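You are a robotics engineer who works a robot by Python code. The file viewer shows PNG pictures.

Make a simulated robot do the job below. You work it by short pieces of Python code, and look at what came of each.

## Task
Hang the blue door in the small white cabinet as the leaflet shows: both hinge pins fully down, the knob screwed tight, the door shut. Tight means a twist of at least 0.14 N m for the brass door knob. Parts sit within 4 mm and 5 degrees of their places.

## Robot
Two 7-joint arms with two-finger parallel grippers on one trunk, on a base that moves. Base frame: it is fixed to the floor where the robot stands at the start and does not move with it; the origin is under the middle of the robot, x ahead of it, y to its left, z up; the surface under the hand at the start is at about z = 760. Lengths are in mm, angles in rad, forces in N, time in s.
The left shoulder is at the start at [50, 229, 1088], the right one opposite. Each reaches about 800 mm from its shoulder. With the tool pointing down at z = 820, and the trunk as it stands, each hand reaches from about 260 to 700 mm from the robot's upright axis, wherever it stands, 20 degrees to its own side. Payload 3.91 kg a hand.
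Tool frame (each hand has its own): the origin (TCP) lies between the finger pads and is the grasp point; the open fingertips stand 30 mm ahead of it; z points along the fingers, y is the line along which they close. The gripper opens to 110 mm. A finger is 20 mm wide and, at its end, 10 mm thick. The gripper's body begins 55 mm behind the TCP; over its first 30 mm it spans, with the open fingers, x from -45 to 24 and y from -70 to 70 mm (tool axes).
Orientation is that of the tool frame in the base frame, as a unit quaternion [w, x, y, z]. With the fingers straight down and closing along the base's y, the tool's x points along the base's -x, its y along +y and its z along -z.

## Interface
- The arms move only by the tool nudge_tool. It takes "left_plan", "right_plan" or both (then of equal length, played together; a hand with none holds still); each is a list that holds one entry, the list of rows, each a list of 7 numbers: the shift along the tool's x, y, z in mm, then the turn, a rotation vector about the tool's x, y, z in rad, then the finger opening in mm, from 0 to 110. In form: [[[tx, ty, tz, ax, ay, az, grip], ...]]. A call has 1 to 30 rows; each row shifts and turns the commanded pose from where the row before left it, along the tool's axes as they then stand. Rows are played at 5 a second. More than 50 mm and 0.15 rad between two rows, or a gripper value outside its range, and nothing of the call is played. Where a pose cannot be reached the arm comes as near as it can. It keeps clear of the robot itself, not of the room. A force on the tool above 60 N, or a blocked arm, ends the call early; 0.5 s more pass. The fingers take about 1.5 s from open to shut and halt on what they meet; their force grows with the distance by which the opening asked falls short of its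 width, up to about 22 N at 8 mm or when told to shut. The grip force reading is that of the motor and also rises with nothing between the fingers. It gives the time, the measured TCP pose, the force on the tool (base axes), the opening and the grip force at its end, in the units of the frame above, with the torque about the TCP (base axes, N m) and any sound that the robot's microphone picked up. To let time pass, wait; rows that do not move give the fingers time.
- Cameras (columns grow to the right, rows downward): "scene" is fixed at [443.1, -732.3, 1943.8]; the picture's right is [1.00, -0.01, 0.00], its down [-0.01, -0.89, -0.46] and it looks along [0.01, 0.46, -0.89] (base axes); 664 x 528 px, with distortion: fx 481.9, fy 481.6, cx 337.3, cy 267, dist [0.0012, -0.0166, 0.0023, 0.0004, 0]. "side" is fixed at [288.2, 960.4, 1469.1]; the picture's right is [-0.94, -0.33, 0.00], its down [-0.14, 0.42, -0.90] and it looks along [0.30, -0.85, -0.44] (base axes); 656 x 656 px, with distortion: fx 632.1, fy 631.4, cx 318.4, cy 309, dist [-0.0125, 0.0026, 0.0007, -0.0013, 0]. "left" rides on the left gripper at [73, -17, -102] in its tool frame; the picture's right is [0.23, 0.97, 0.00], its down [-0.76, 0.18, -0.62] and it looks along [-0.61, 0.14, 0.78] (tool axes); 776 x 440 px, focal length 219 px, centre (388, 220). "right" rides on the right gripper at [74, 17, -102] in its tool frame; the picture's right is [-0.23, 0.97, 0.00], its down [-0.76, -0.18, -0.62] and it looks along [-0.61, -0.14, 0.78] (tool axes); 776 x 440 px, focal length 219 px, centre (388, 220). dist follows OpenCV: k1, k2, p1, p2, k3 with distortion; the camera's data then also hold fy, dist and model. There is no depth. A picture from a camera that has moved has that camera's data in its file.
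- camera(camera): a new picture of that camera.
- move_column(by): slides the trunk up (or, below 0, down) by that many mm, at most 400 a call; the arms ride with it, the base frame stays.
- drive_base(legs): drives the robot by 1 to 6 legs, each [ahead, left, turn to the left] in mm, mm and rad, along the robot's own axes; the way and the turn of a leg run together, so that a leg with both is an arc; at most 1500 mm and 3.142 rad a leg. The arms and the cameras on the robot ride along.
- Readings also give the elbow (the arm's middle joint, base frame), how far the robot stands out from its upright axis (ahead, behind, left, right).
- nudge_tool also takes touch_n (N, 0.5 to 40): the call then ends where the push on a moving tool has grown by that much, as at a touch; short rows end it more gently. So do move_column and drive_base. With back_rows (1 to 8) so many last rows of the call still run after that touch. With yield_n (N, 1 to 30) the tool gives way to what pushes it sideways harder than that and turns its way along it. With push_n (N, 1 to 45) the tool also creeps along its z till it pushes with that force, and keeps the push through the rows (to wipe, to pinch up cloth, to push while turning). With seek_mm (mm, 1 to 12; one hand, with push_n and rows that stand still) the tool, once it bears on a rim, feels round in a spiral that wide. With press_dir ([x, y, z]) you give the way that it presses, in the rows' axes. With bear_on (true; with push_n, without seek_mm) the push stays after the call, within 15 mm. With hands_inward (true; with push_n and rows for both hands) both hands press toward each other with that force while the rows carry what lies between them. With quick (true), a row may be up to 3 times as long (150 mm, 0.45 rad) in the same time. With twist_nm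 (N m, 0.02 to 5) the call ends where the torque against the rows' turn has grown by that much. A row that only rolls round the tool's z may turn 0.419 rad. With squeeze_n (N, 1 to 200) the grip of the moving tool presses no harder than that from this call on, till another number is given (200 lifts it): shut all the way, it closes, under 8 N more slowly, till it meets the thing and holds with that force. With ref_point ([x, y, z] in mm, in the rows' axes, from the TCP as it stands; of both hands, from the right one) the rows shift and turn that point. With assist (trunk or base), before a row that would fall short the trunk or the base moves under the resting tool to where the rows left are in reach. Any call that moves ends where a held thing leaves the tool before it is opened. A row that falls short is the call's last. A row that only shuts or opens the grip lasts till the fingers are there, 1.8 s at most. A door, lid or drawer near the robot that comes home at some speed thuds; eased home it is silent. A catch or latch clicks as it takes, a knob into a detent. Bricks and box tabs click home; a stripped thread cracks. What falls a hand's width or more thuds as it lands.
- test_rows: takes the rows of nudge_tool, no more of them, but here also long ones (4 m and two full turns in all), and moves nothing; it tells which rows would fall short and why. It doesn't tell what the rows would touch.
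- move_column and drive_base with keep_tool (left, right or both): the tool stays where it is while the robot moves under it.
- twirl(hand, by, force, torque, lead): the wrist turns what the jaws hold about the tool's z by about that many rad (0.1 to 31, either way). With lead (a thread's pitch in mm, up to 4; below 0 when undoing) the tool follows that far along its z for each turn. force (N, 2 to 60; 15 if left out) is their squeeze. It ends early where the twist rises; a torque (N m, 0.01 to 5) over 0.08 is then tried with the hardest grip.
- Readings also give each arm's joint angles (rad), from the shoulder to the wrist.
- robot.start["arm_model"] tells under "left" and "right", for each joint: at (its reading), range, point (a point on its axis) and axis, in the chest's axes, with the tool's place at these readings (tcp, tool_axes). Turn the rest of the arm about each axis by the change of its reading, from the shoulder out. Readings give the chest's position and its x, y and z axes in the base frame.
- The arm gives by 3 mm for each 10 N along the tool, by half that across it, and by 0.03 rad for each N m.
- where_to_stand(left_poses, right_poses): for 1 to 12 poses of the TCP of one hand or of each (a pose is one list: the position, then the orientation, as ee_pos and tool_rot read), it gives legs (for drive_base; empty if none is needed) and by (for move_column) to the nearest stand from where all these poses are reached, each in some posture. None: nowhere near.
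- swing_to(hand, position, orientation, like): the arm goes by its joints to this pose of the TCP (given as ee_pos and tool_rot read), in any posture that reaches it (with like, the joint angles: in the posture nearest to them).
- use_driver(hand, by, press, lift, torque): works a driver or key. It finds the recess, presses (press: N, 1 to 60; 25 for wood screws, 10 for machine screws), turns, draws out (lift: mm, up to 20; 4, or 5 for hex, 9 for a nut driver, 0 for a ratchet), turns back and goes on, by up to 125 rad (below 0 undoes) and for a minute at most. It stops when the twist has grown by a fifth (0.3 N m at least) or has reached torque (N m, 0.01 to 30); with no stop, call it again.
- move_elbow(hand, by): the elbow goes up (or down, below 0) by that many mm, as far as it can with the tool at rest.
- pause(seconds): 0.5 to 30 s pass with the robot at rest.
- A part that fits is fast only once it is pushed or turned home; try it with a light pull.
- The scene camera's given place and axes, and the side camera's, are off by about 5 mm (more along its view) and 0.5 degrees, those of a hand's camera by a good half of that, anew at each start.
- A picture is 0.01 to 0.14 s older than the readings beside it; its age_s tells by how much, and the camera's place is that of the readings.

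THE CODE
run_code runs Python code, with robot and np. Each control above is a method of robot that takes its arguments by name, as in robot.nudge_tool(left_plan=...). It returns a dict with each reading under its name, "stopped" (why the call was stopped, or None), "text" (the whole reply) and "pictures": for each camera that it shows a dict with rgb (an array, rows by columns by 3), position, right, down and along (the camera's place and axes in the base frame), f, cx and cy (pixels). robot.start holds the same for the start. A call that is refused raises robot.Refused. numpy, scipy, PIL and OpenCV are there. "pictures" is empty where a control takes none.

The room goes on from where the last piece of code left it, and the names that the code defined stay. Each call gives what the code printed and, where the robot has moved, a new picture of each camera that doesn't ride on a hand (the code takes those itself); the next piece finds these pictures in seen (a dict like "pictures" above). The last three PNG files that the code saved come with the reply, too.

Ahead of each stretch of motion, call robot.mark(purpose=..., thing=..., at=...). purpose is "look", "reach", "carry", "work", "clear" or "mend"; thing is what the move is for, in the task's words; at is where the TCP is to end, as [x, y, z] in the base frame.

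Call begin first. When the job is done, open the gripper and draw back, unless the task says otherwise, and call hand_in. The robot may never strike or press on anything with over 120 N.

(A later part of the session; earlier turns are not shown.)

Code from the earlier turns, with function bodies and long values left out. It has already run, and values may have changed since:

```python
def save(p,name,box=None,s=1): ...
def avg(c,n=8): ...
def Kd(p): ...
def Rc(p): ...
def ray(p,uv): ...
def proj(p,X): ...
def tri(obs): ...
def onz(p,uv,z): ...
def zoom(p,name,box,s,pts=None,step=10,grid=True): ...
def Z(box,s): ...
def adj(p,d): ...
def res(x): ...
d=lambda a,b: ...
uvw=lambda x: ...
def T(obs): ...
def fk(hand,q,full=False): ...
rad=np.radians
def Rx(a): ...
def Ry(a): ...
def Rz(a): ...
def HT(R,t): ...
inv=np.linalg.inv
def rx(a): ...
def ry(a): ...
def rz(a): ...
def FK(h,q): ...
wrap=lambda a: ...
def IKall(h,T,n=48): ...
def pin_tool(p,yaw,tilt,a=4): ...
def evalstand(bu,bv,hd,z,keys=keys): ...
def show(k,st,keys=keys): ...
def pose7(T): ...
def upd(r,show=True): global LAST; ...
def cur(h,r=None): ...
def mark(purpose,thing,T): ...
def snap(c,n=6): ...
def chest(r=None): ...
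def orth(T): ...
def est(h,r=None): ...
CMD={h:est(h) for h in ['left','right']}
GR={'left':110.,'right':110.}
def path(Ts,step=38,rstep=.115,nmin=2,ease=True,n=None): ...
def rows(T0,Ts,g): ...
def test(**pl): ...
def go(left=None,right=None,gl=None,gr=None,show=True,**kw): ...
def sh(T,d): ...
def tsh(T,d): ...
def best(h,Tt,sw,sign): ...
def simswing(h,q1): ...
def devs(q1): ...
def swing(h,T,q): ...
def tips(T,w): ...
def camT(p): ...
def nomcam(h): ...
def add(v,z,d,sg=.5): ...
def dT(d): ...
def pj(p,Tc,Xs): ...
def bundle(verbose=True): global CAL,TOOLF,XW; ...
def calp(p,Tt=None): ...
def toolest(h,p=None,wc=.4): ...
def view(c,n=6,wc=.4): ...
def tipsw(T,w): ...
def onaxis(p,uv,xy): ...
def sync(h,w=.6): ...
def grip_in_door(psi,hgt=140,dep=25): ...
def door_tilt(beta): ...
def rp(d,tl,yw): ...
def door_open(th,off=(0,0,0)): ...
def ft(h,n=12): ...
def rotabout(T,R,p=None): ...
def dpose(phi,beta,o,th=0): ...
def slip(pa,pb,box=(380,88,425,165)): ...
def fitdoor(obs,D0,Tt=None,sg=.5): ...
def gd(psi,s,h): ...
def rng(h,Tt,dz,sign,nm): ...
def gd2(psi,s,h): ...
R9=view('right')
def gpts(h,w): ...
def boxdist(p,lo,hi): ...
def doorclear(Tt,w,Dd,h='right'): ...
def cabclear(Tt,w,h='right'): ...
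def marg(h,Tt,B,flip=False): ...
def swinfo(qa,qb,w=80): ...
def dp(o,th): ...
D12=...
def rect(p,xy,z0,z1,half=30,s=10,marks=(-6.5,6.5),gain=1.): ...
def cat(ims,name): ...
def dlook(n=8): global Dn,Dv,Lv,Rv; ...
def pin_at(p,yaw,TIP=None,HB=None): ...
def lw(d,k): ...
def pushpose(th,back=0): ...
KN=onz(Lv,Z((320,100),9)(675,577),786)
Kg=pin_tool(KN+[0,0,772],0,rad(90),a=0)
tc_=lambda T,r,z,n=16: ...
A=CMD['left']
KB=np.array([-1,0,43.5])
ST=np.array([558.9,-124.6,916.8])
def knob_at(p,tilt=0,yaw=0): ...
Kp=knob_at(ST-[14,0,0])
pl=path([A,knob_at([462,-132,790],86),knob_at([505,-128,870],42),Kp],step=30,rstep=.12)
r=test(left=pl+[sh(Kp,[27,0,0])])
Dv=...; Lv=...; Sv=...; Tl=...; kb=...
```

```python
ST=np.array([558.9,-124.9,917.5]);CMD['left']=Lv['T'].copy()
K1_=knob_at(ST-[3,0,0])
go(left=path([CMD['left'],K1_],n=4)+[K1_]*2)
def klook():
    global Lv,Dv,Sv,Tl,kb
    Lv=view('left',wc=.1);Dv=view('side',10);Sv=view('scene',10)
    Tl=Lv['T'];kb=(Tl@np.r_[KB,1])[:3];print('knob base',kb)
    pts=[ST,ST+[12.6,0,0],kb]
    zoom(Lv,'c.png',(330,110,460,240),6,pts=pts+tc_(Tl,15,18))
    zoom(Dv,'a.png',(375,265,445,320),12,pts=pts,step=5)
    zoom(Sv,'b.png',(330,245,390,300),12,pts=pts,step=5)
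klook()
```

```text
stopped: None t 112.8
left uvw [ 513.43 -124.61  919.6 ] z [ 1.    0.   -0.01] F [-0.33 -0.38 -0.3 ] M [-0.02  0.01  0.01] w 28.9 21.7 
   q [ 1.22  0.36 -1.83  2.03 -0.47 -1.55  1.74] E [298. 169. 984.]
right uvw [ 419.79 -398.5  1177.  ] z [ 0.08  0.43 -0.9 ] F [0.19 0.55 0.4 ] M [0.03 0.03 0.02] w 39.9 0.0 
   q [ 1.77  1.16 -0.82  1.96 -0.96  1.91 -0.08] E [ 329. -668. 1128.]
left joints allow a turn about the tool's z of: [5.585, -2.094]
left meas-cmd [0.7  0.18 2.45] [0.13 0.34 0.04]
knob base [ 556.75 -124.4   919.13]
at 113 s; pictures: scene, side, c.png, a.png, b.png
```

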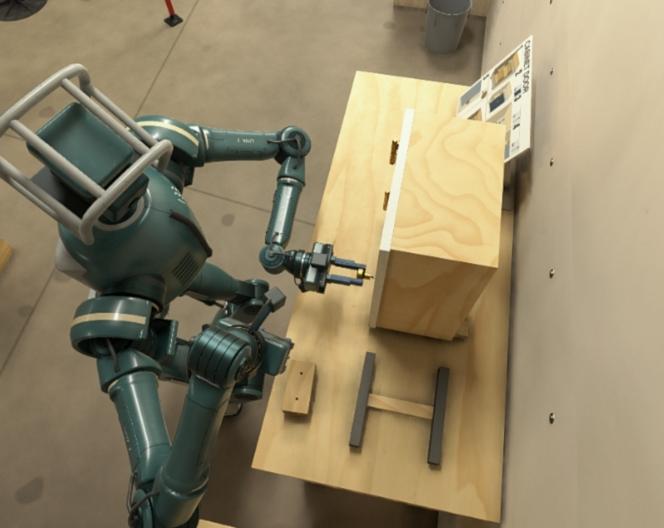

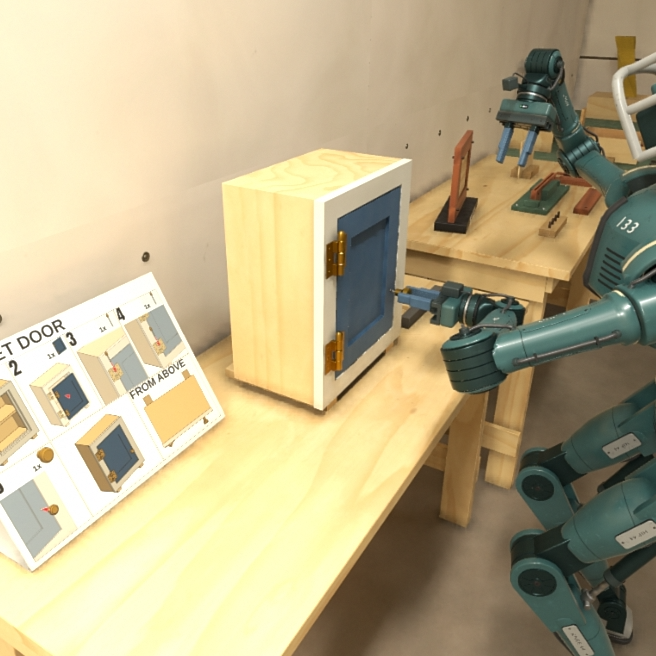

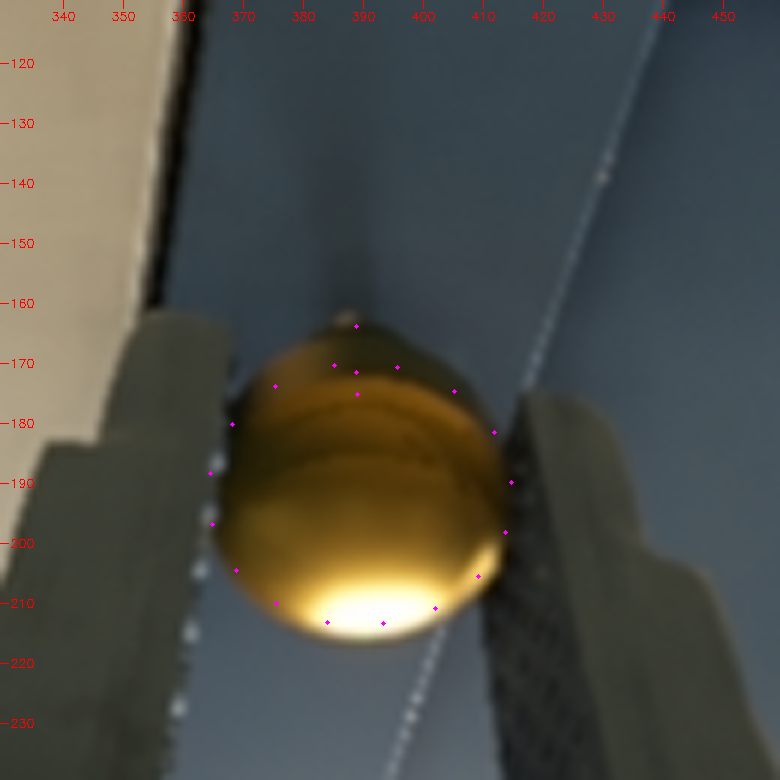

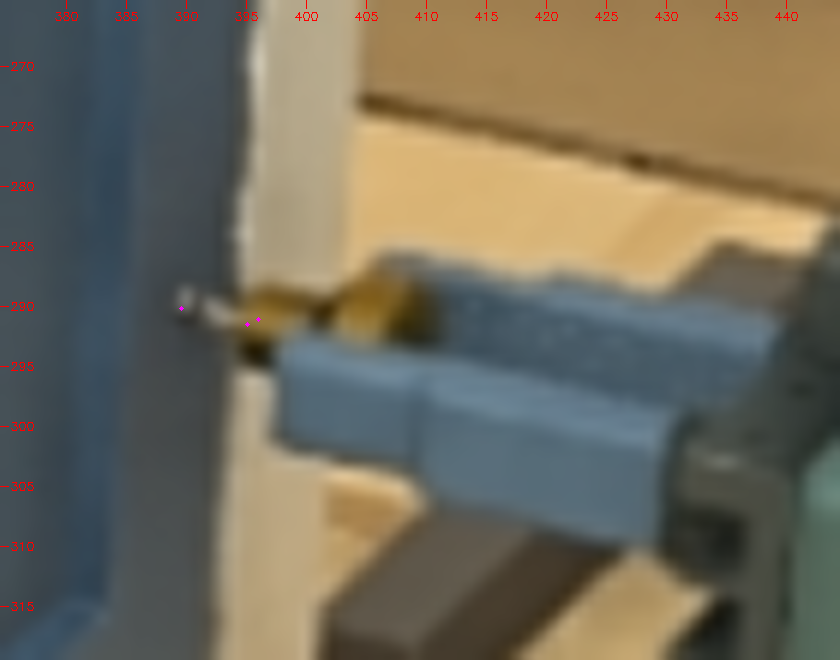

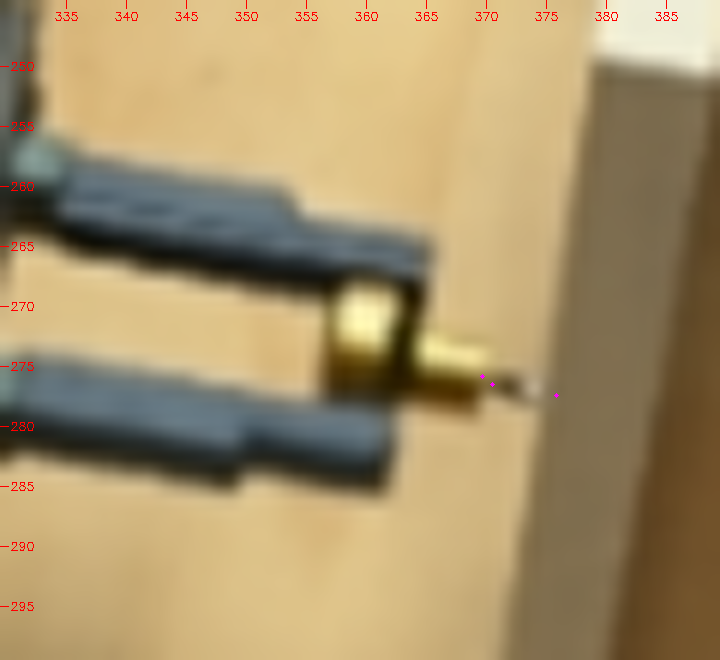

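```python
klook()
```

```text
knob base [ 556.75 -124.4   919.13]
at 113 s; pictures: c.png, a.png, b.png
```

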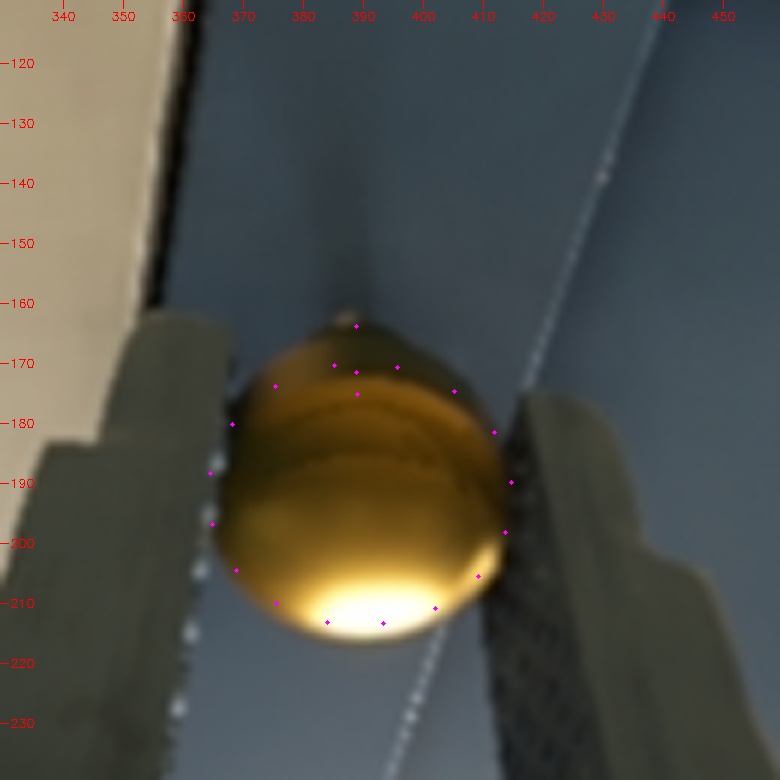

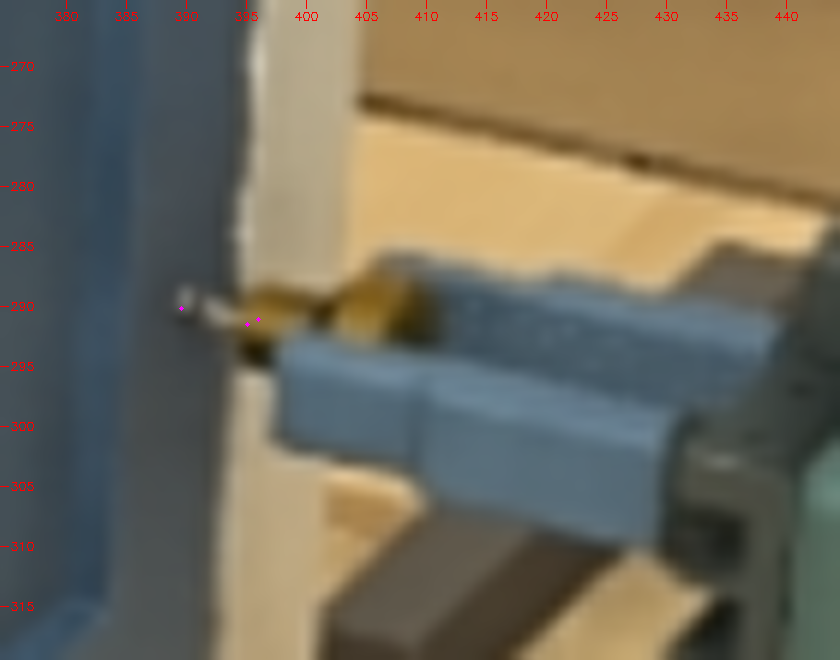

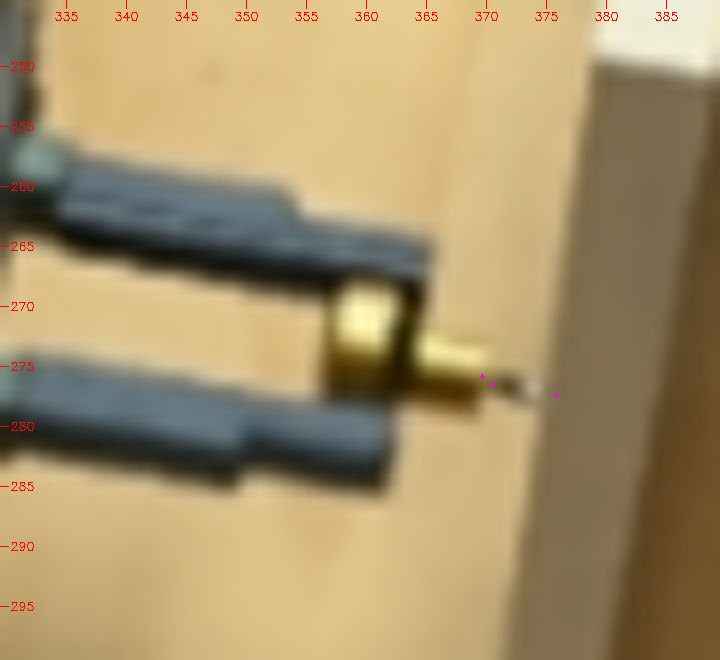

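```python
print(CMD['left']);print(Tl);print(cur('left'))
CMD['left']=Tl.copy()
T0=CMD['left']
R=T0[:3,:3];print(np.degrees(np.arctan2(R[1,2],R[0,2])),np.degrees(np.arcsin(R[2,2])))
T1=sh(T0,[0.8,-0.8,-1.3]);T2=sh(T1,[8,0,0])
mark('carry','brass door knob',sh(T1,[3,0,0]))
Ts=[T1]+[sh(T1,[d,0,0]) for d in np.arange(0.8,8.1,0.8)]
r=go(left=Ts,touch_n=3)
klook()
```

```text
[[   0.     0.     1.   512.4]
 [   0.     1.     0.  -124.9]
 [  -1.     0.     0.   916.5]
 [   0.     0.     0.     1. ]]
[[  -0.     -0.      1.    513.24]
 [   0.      1.      0.   -124.41]
 [  -1.      0.     -0.    918.33]
 [   0.      0.      0.      1.  ]]
[[  -0.01   -0.      1.    513.43]
 [   0.      1.      0.   -124.61]
 [  -1.      0.     -0.01  919.6 ]
 [   0.      0.      0.      1.  ]]
0.01597948485185765 -0.2668436096622107
stopped: stopped in row 6 (left hand): the force on the tool changed by as much as was asked; the commanded pose now lies on the row's line, as far along as the tool got t 114.4
left uvw [ 514.32 -124.01  914.4 ] z [ 1. -0. -0.] F [-0.28  0.35 -0.8 ] M [-0.    0.02  0.03] w 28.9 22.3 
   q [ 1.21  0.36 -1.83  2.02 -0.48 -1.54  1.75] E [297. 168. 977.]
right uvw [ 419.79 -398.5  1177.  ] z [ 0.08  0.43 -0.9 ] F [-0.1   0.49 -0.4 ] M [-0.02  0.02  0.  ] w 39.9 0.1 
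   q [ 1.77  1.16 -0.82  1.96 -0.96  1.91 -0.08] E [ 329. -668. 1128.]
left joints allow a turn about the tool's z of: [5.585, -2.094]
stopped in row 6 (left hand): the force on the tool changed by as much as was asked; the commanded pose now lies on the row's line, as far along as the tool got
left meas-cmd [-7.76  0.97 -2.47] [-0.01 -0.01 -0.13]
knob base [ 558.14 -124.25  915.23]
at 114 s; pictures: scene, side, c.png, a.png, b.png
```

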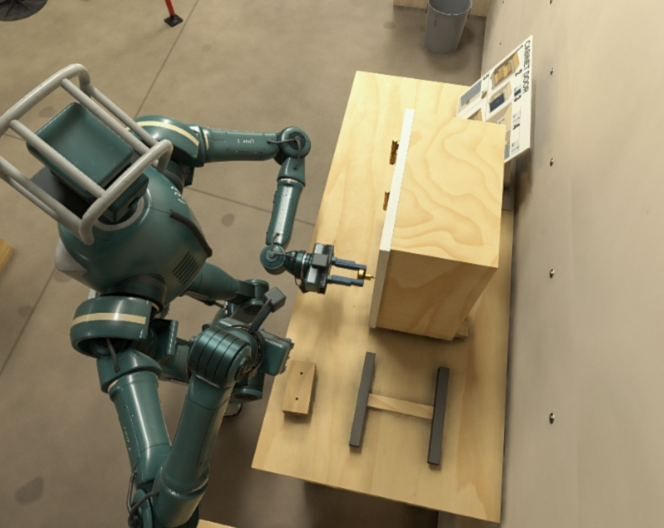

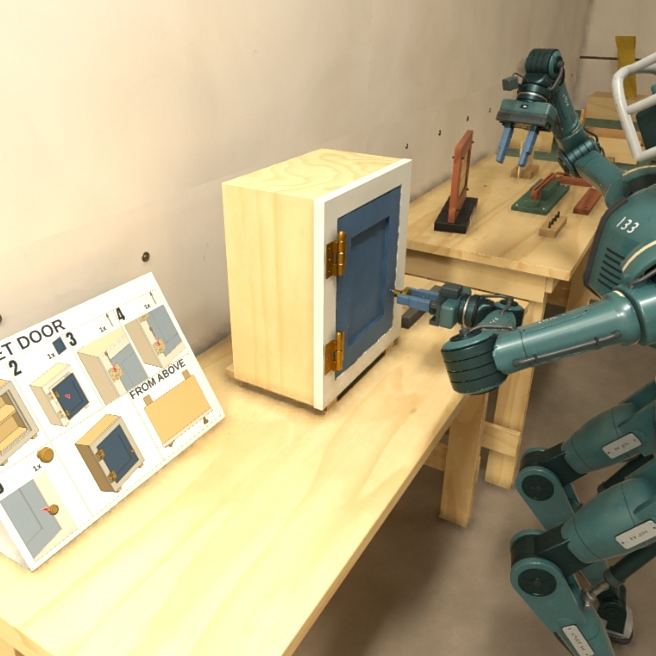

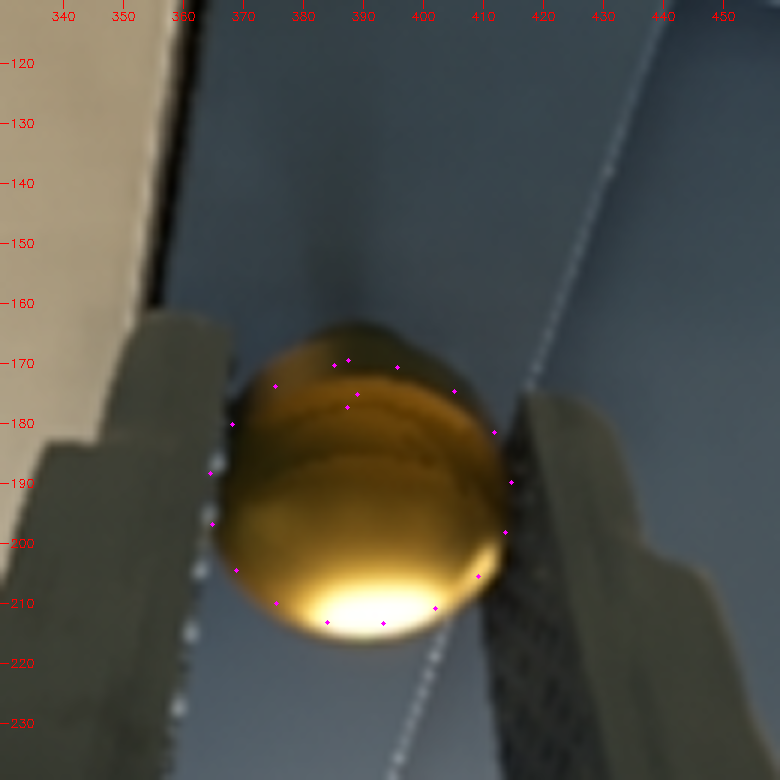

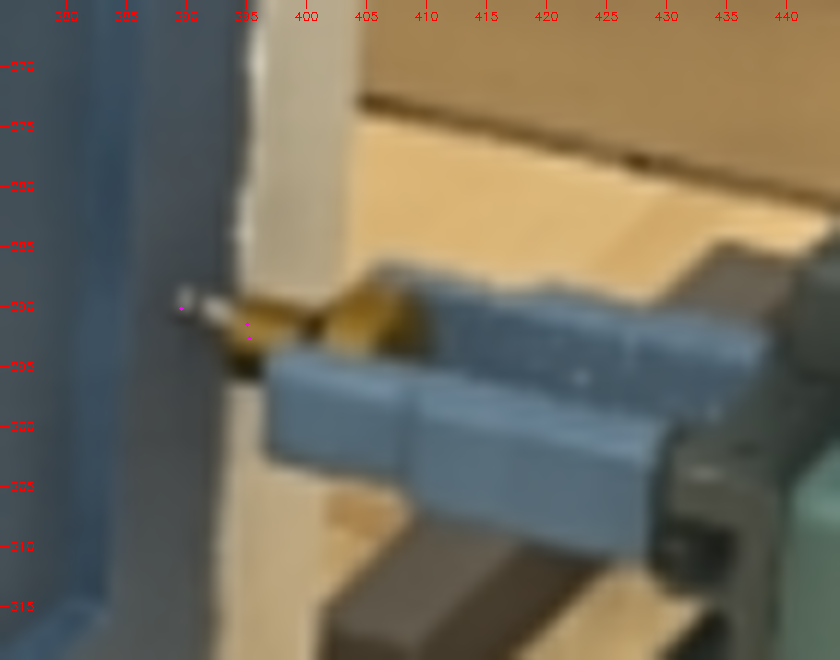

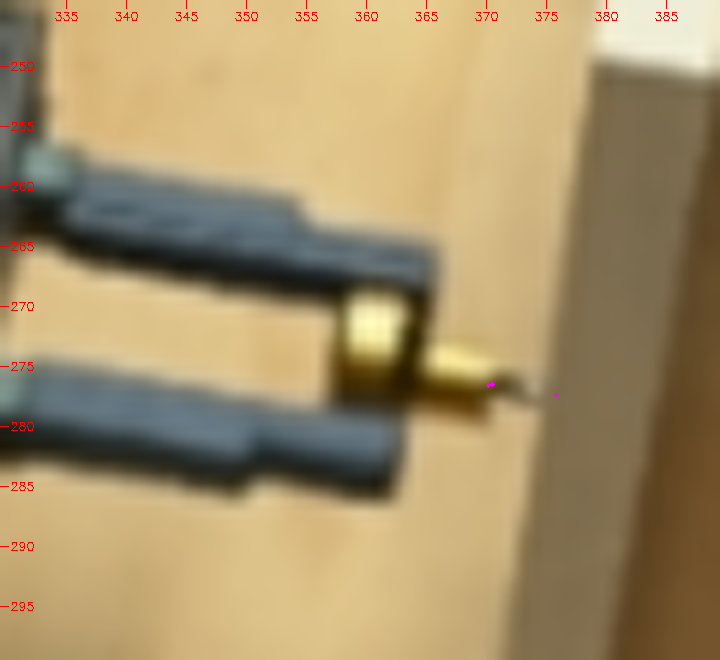

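```python
CMD['left']=Tl.copy()
T0=CMD['left']
T1=sh(T0,[0,-0.7,2.0])
mark('carry','brass door knob',T1)
r=go(left=[sh(T0,[0,-0.35,1.0]),T1])
klook()
```

```text
stopped: None t 115.2
left uvw [ 514.53 -126.42  915.7 ] z [ 1. -0.  0.] F [-3.59  0.57 -2.1 ] M [0.01 0.05 0.02] w 28.9 22.2 
   q [ 1.21  0.36 -1.82  2.02 -0.48 -1.54  1.75] E [296. 168. 976.]
right uvw [ 419.6  -398.54 1177.  ] z [ 0.08  0.43 -0.9 ] F [ 0.   0.  -0.3] M [ 0.   -0.01  0.  ] w 39.9 0.0 
   q [ 1.77  1.16 -0.82  1.96 -0.96  1.91 -0.08] E [ 329. -668. 1128.]
left joints allow a turn about the tool's z of: [5.585, -2.094]
left meas-cmd [-0.36 -1.48 -0.62] [-0.42 -0.3   0.06]
knob base [ 557.98 -125.63  917.42]
at 115 s; pictures: scene, side, c.png, a.png, b.png
```

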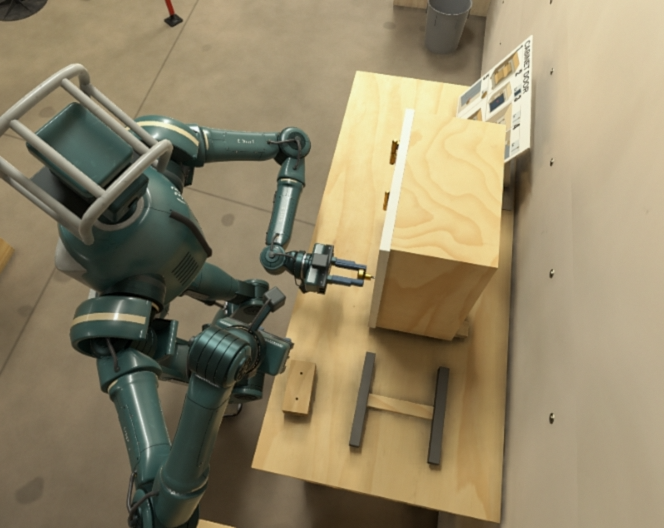

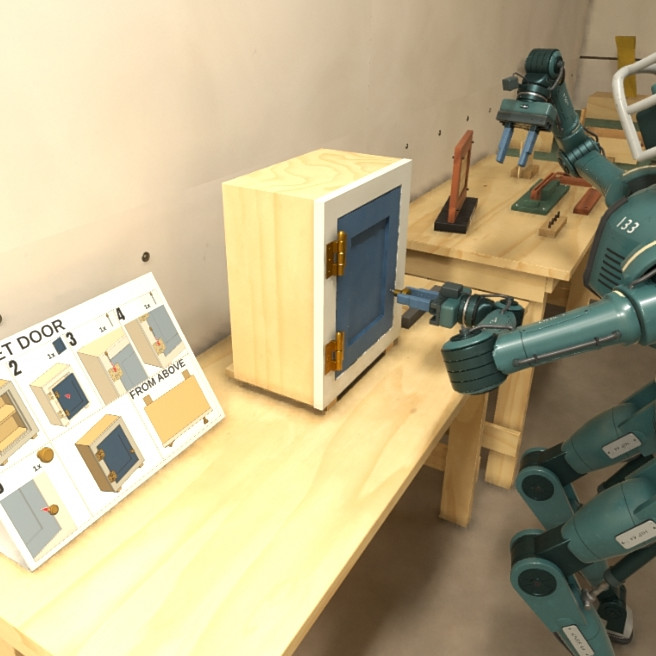

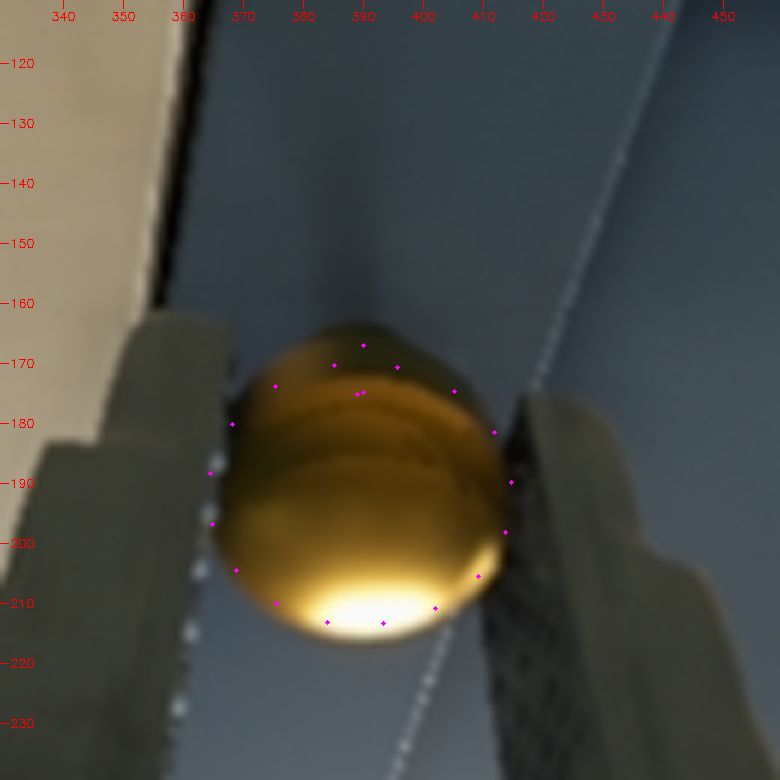

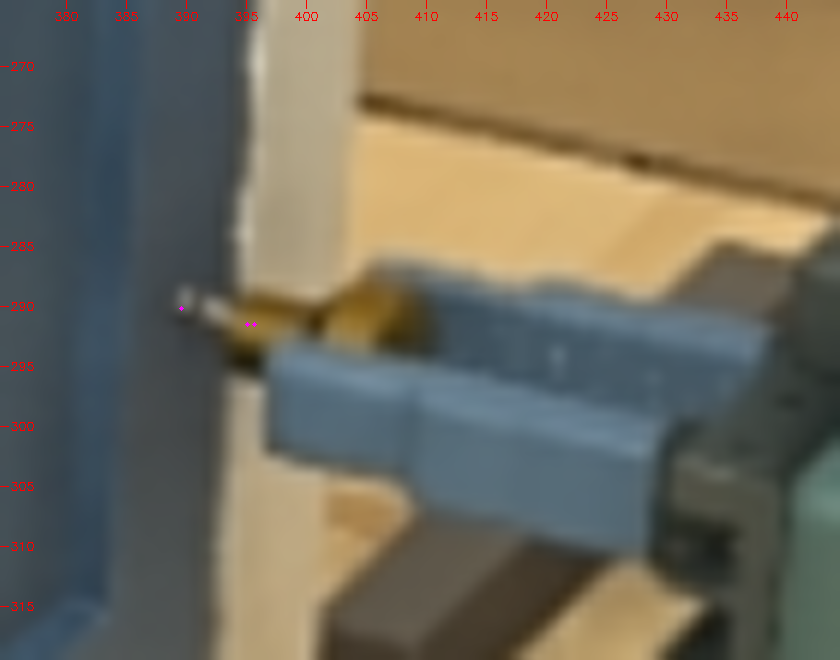

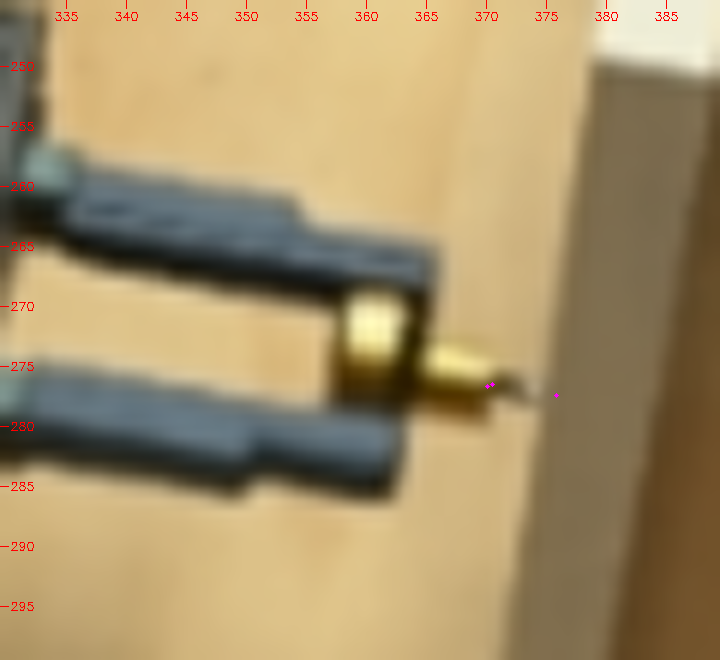

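```python
CMD['left']=Tl.copy()
T0=CMD['left']
mark('work','brass door knob',sh(T0,[3,0,0]))
r=go(left=[T0,T0],push_n=8,seek_mm=3)
klook()
```

```text
stopped: stopped in row 2 (left hand): it sank and bears again, or is held from two sides; the commanded pose is now the measured one t 120.0
left uvw [ 524.48 -125.14  917.1 ] z [ 1.   -0.01  0.01] F [-2.72 -0.17 -0.8 ] M [0.02 0.04 0.  ] w 28.9 21.7 
   q [ 1.2   0.36 -1.81  1.99 -0.49 -1.5   1.75] E [295. 168. 977.]
right uvw [ 419.52 -398.66 1177.1 ] z [ 0.09  0.43 -0.9 ] F [ 0.08  0.12 -0.4 ] M [-0.01 -0.    0.  ] w 39.9 0.1 
   q [ 1.77  1.16 -0.82  1.96 -0.96  1.91 -0.08] E [ 329. -668. 1128.]
left joints allow a turn about the tool's z of: [5.585, -2.094]
the left tool went since the first touch: [8.8, -1.4, 1.4]
stopped in row 2 (left hand): it sank and bears again, or is held from two sides; the commanded pose is now the measured one
left meas-cmd [9.58 0.39 0.86] [ 0.11 -0.34 -0.35]
knob base [ 567.63 -125.43  918.82]
at 120 s; pictures: scene, side, c.png, a.png, b.png
```

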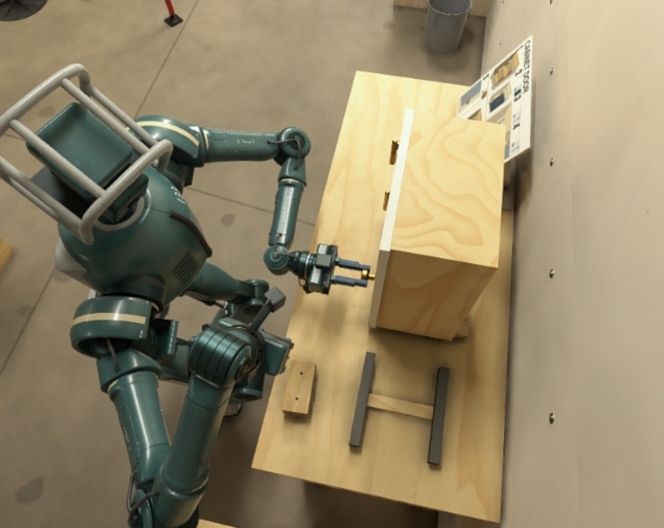

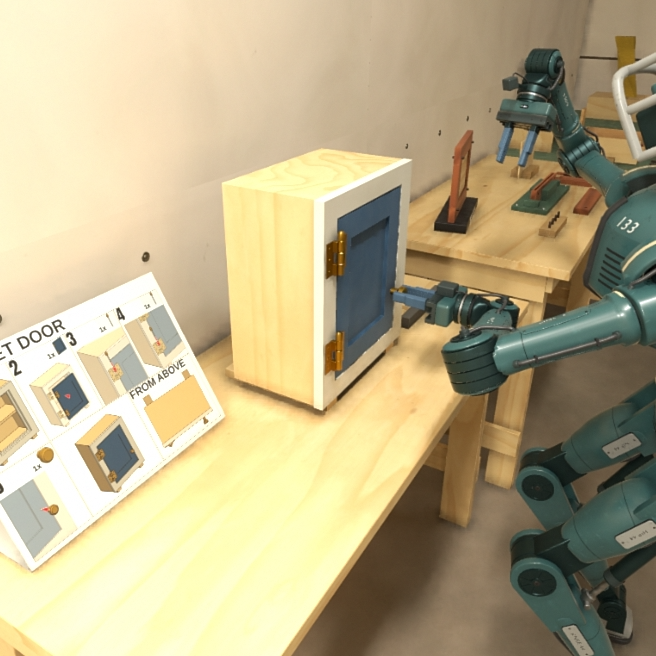

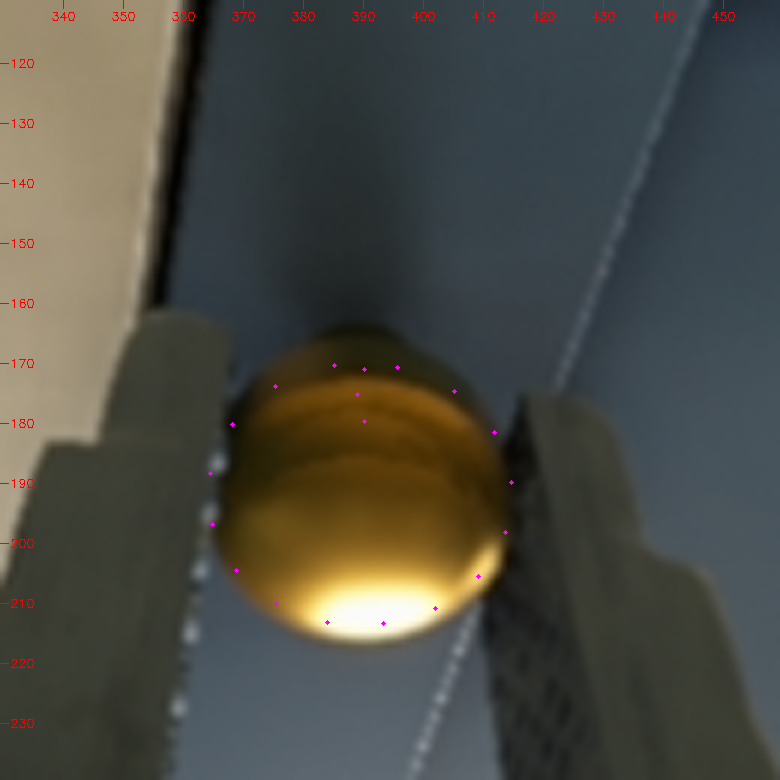

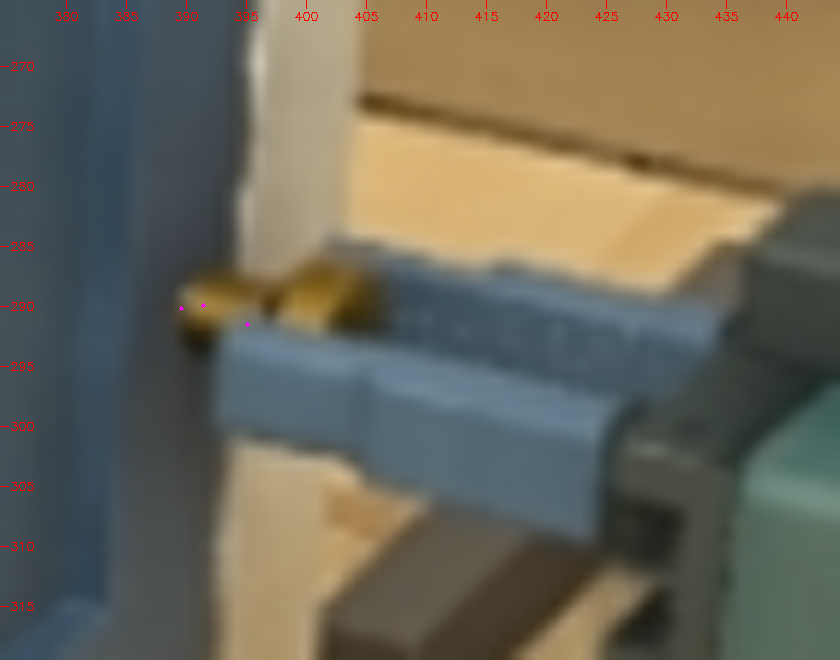

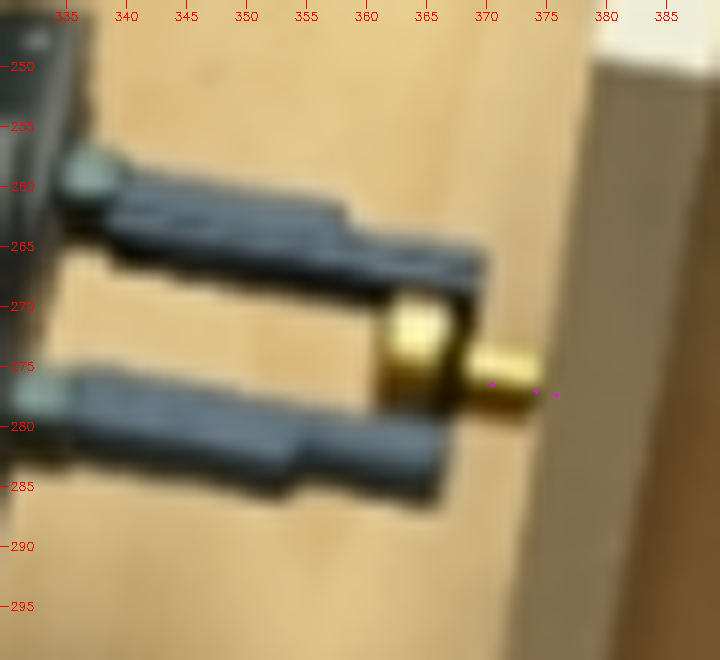

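```python
K0=Tl.copy();kb0=kb.copy()
mark('work','brass door knob',sh(K0,[1,0,0]))
try:
    angs=[.12,.22]+[.3]*14+[.17]
    r=robot.nudge_tool(left_plan=[[[0,0,0,0,0,a,0] for a in angs]],push_n=5,twist_nm=0.18,ref_point=[-1,0,0])
except robot.Refused as e:
    print('refused',e)
    angs=[.1]+[.148]*28+[.1]
    r=robot.nudge_tool(left_plan=[[[0,0,0,0,0,a,0] for a in angs]],push_n=5,twist_nm=0.18,ref_point=[-1,0,0])
upd(r);print(sum(angs))
CMD['left']=est('left')
klook();print(Tl)
```

```text
stopped: None t 123.9
left uvw [ 523.56 -126.15  917.9 ] z [ 1. -0.  0.] F [-2.8   1.66 -0.7 ] M [-0.04  0.06  0.06] w 28.9 22.1 
   q [ 1.97 -0.23 -2.58  1.99  0.2  -1.65 -1.99] E [ 339.    0. 1189.]
right uvw [ 419.56 -398.35 1177.2 ] z [ 0.09  0.43 -0.9 ] F [ 1.17  0.76 -0.2 ] M [0.02 0.   0.05] w 39.9 0.1 
   q [ 1.77  1.16 -0.82  1.96 -0.96  1.91 -0.08] E [ 329. -668. 1128.]
left joints allow a turn about the tool's z of: [0.873, -6.283]
4.71
knob base [ 567.35 -125.05  918.49]
[[  -0.      0.      1.    523.85]
 [  -1.     -0.     -0.   -125.86]
 [   0.     -1.      0.    918.28]
 [   0.      0.      0.      1.  ]]
at 124 s; pictures: scene, side, c.png, a.png, b.png
```

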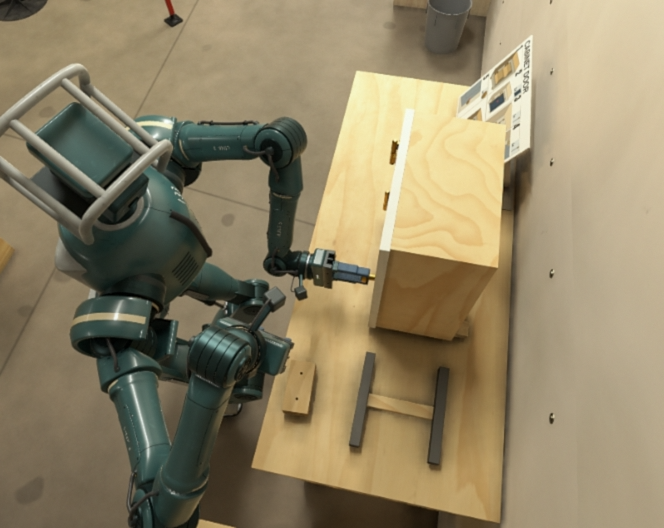

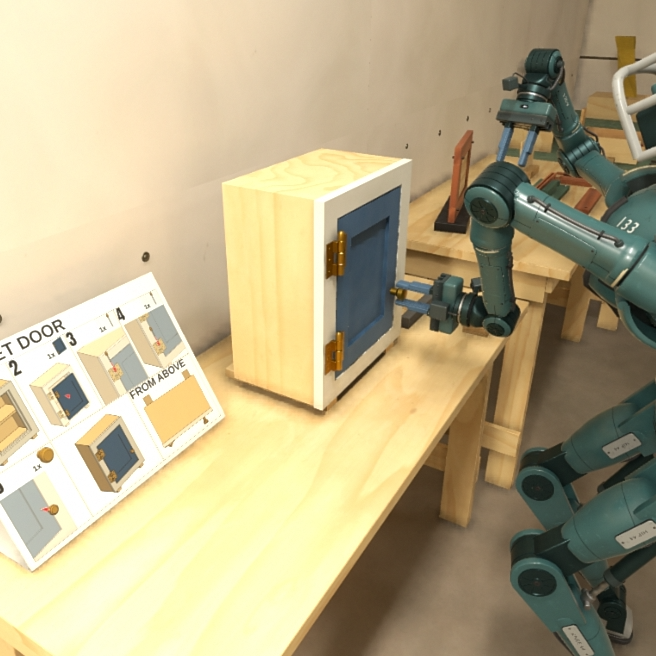

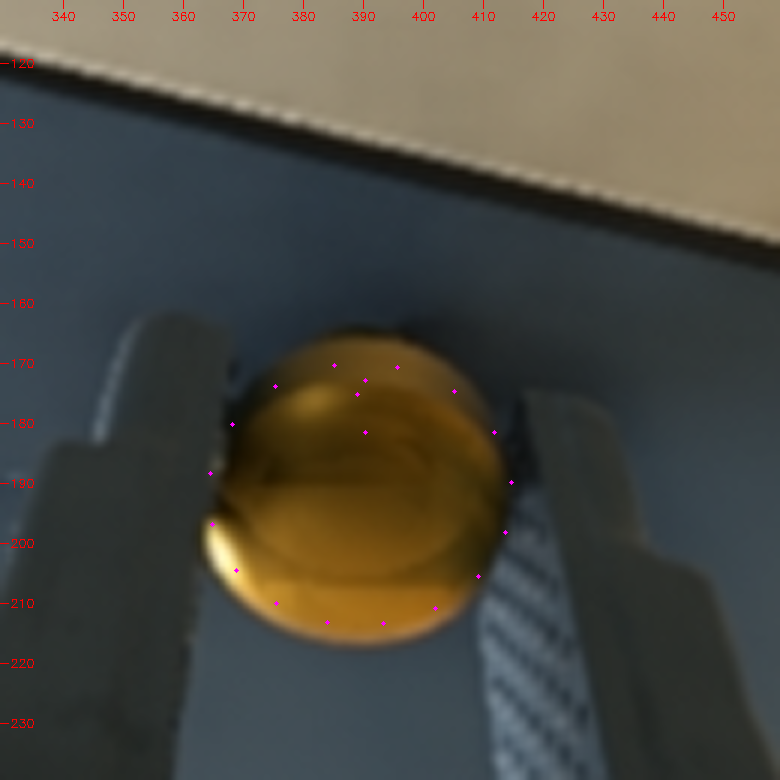

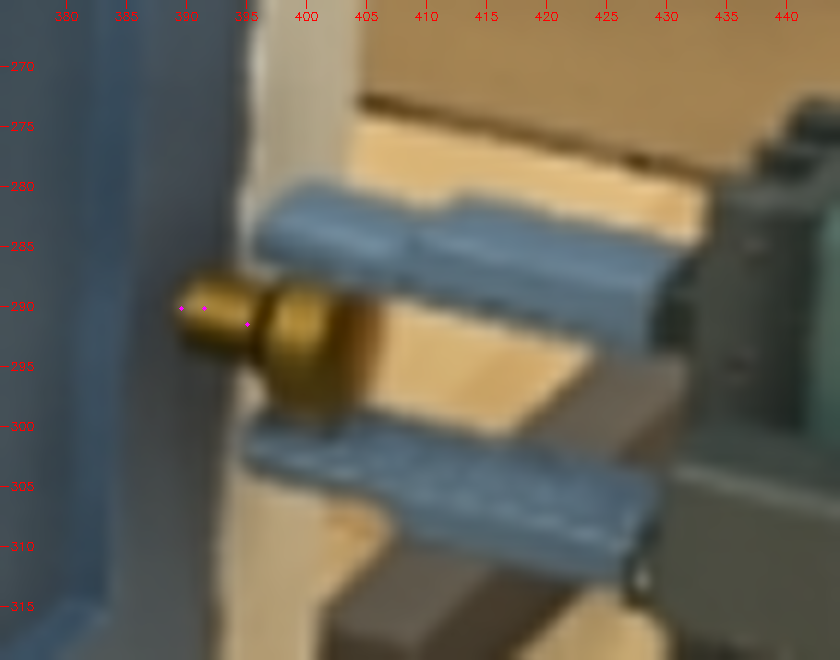

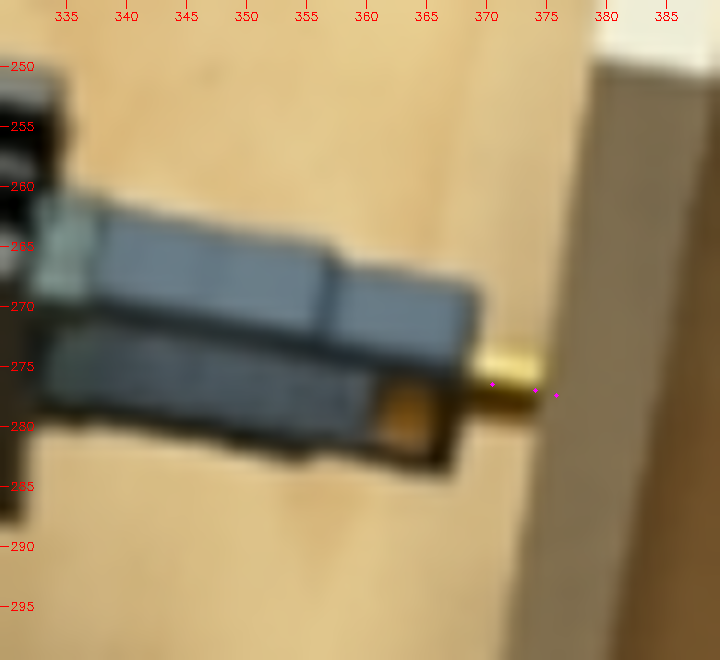

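```python
Dv1=Dv;Sv1=Sv;Lv1=Lv
mark('work','brass door knob',sh(Tl,[2.5,0,0]))
r=robot.twirl(hand='left',by=19,force=15,torque=0.22,lead=0.8)
upd(r);print(r['text'])
CMD['left']=est('left');GR['left']=r['left_gripper_width']
klook();print(Tl)
```

```text
stopped: None t 167.9
left uvw [ 525.24 -124.88  919.2 ] z [ 1.   -0.01 -0.  ] F [0.06 0.22 0.2 ] M [ 0.03 -0.05 -0.03] w 44.5 0.0 
   q [ 1.36  0.32 -1.95  1.99 -0.38 -1.56 -2.98] E [ 315.  163. 1017.]
right uvw [ 419.79 -398.5  1177.  ] z [ 0.08  0.43 -0.9 ] F [ 0.18 -0.37  0.5 ] M [ 0.02 -0.02  0.01] w 39.9 0.0 
   q [ 1.77  1.16 -0.82  1.96 -0.96  1.91 -0.08] E [ 329. -668. 1128.]
fingers rolled: 19.007
strokes: 7
time: 167.9
left_ee_pos: [488.2, -230.5, 919.2]
left_tool_rot: [0.482, -0.401, 0.583, -0.516]
left_ft_force: [0.1, 0.2, 0.2]
left_mean force: [-0.21, 0.13, 0.09]
left_moment: [0.02, -0.06, -0.03]
left_gripper_width: 44.5
left_finger_force: 0.0
left_joint angles: [1.36, 0.318, -1.95, 1.991, -0.382, -1.557, -2.981]
left_elbow: [342.3, 94.4, 1016.8]
right_ee_pos: [328.6, -476.5, 1177.0]
right_tool_rot: [-0.126, 0.812, 0.538, 0.189]
right_ft_force: [0.1, -0.4, 0.5]
right_mean force: [-0.11, 0.13, -0.21]
right_moment: [0.02, -0.02, 0.01]
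right_gripper_width: 39.9
right_finger_force: 0.0
right_joint angles: [1.768, 1.159, -0.822, 1.955, -0.965, 1.906, -0.077]
right_elbow: [184.6, -721.2, 1127.6]
trunk travel left (down, up): [-308.0, 195.0]
robot x, y, heading: [-0.3, -214.0, -0.001]
stands out: [521.0, 295.0, 370.0, 578.0]
chest position: [-0.6, -216.8, 1087.8]
chest axes: [[1.0, 0.0, 0.0], [0.0, 1.0, -0.0001], [0.0, 0.0001, 1.0]]
fingers rolled: 19.007
strokes: 7
knob base [ 569.24 -124.03  919.13]
[[  -0.01   -0.      1.    525.73]
 [  -0.99    0.15   -0.01 -124.63]
 [  -0.15   -0.99   -0.    919.06]
 [   0.      0.      0.      1.  ]]
at 168 s; pictures: scene, side, c.png, a.png, b.png
```

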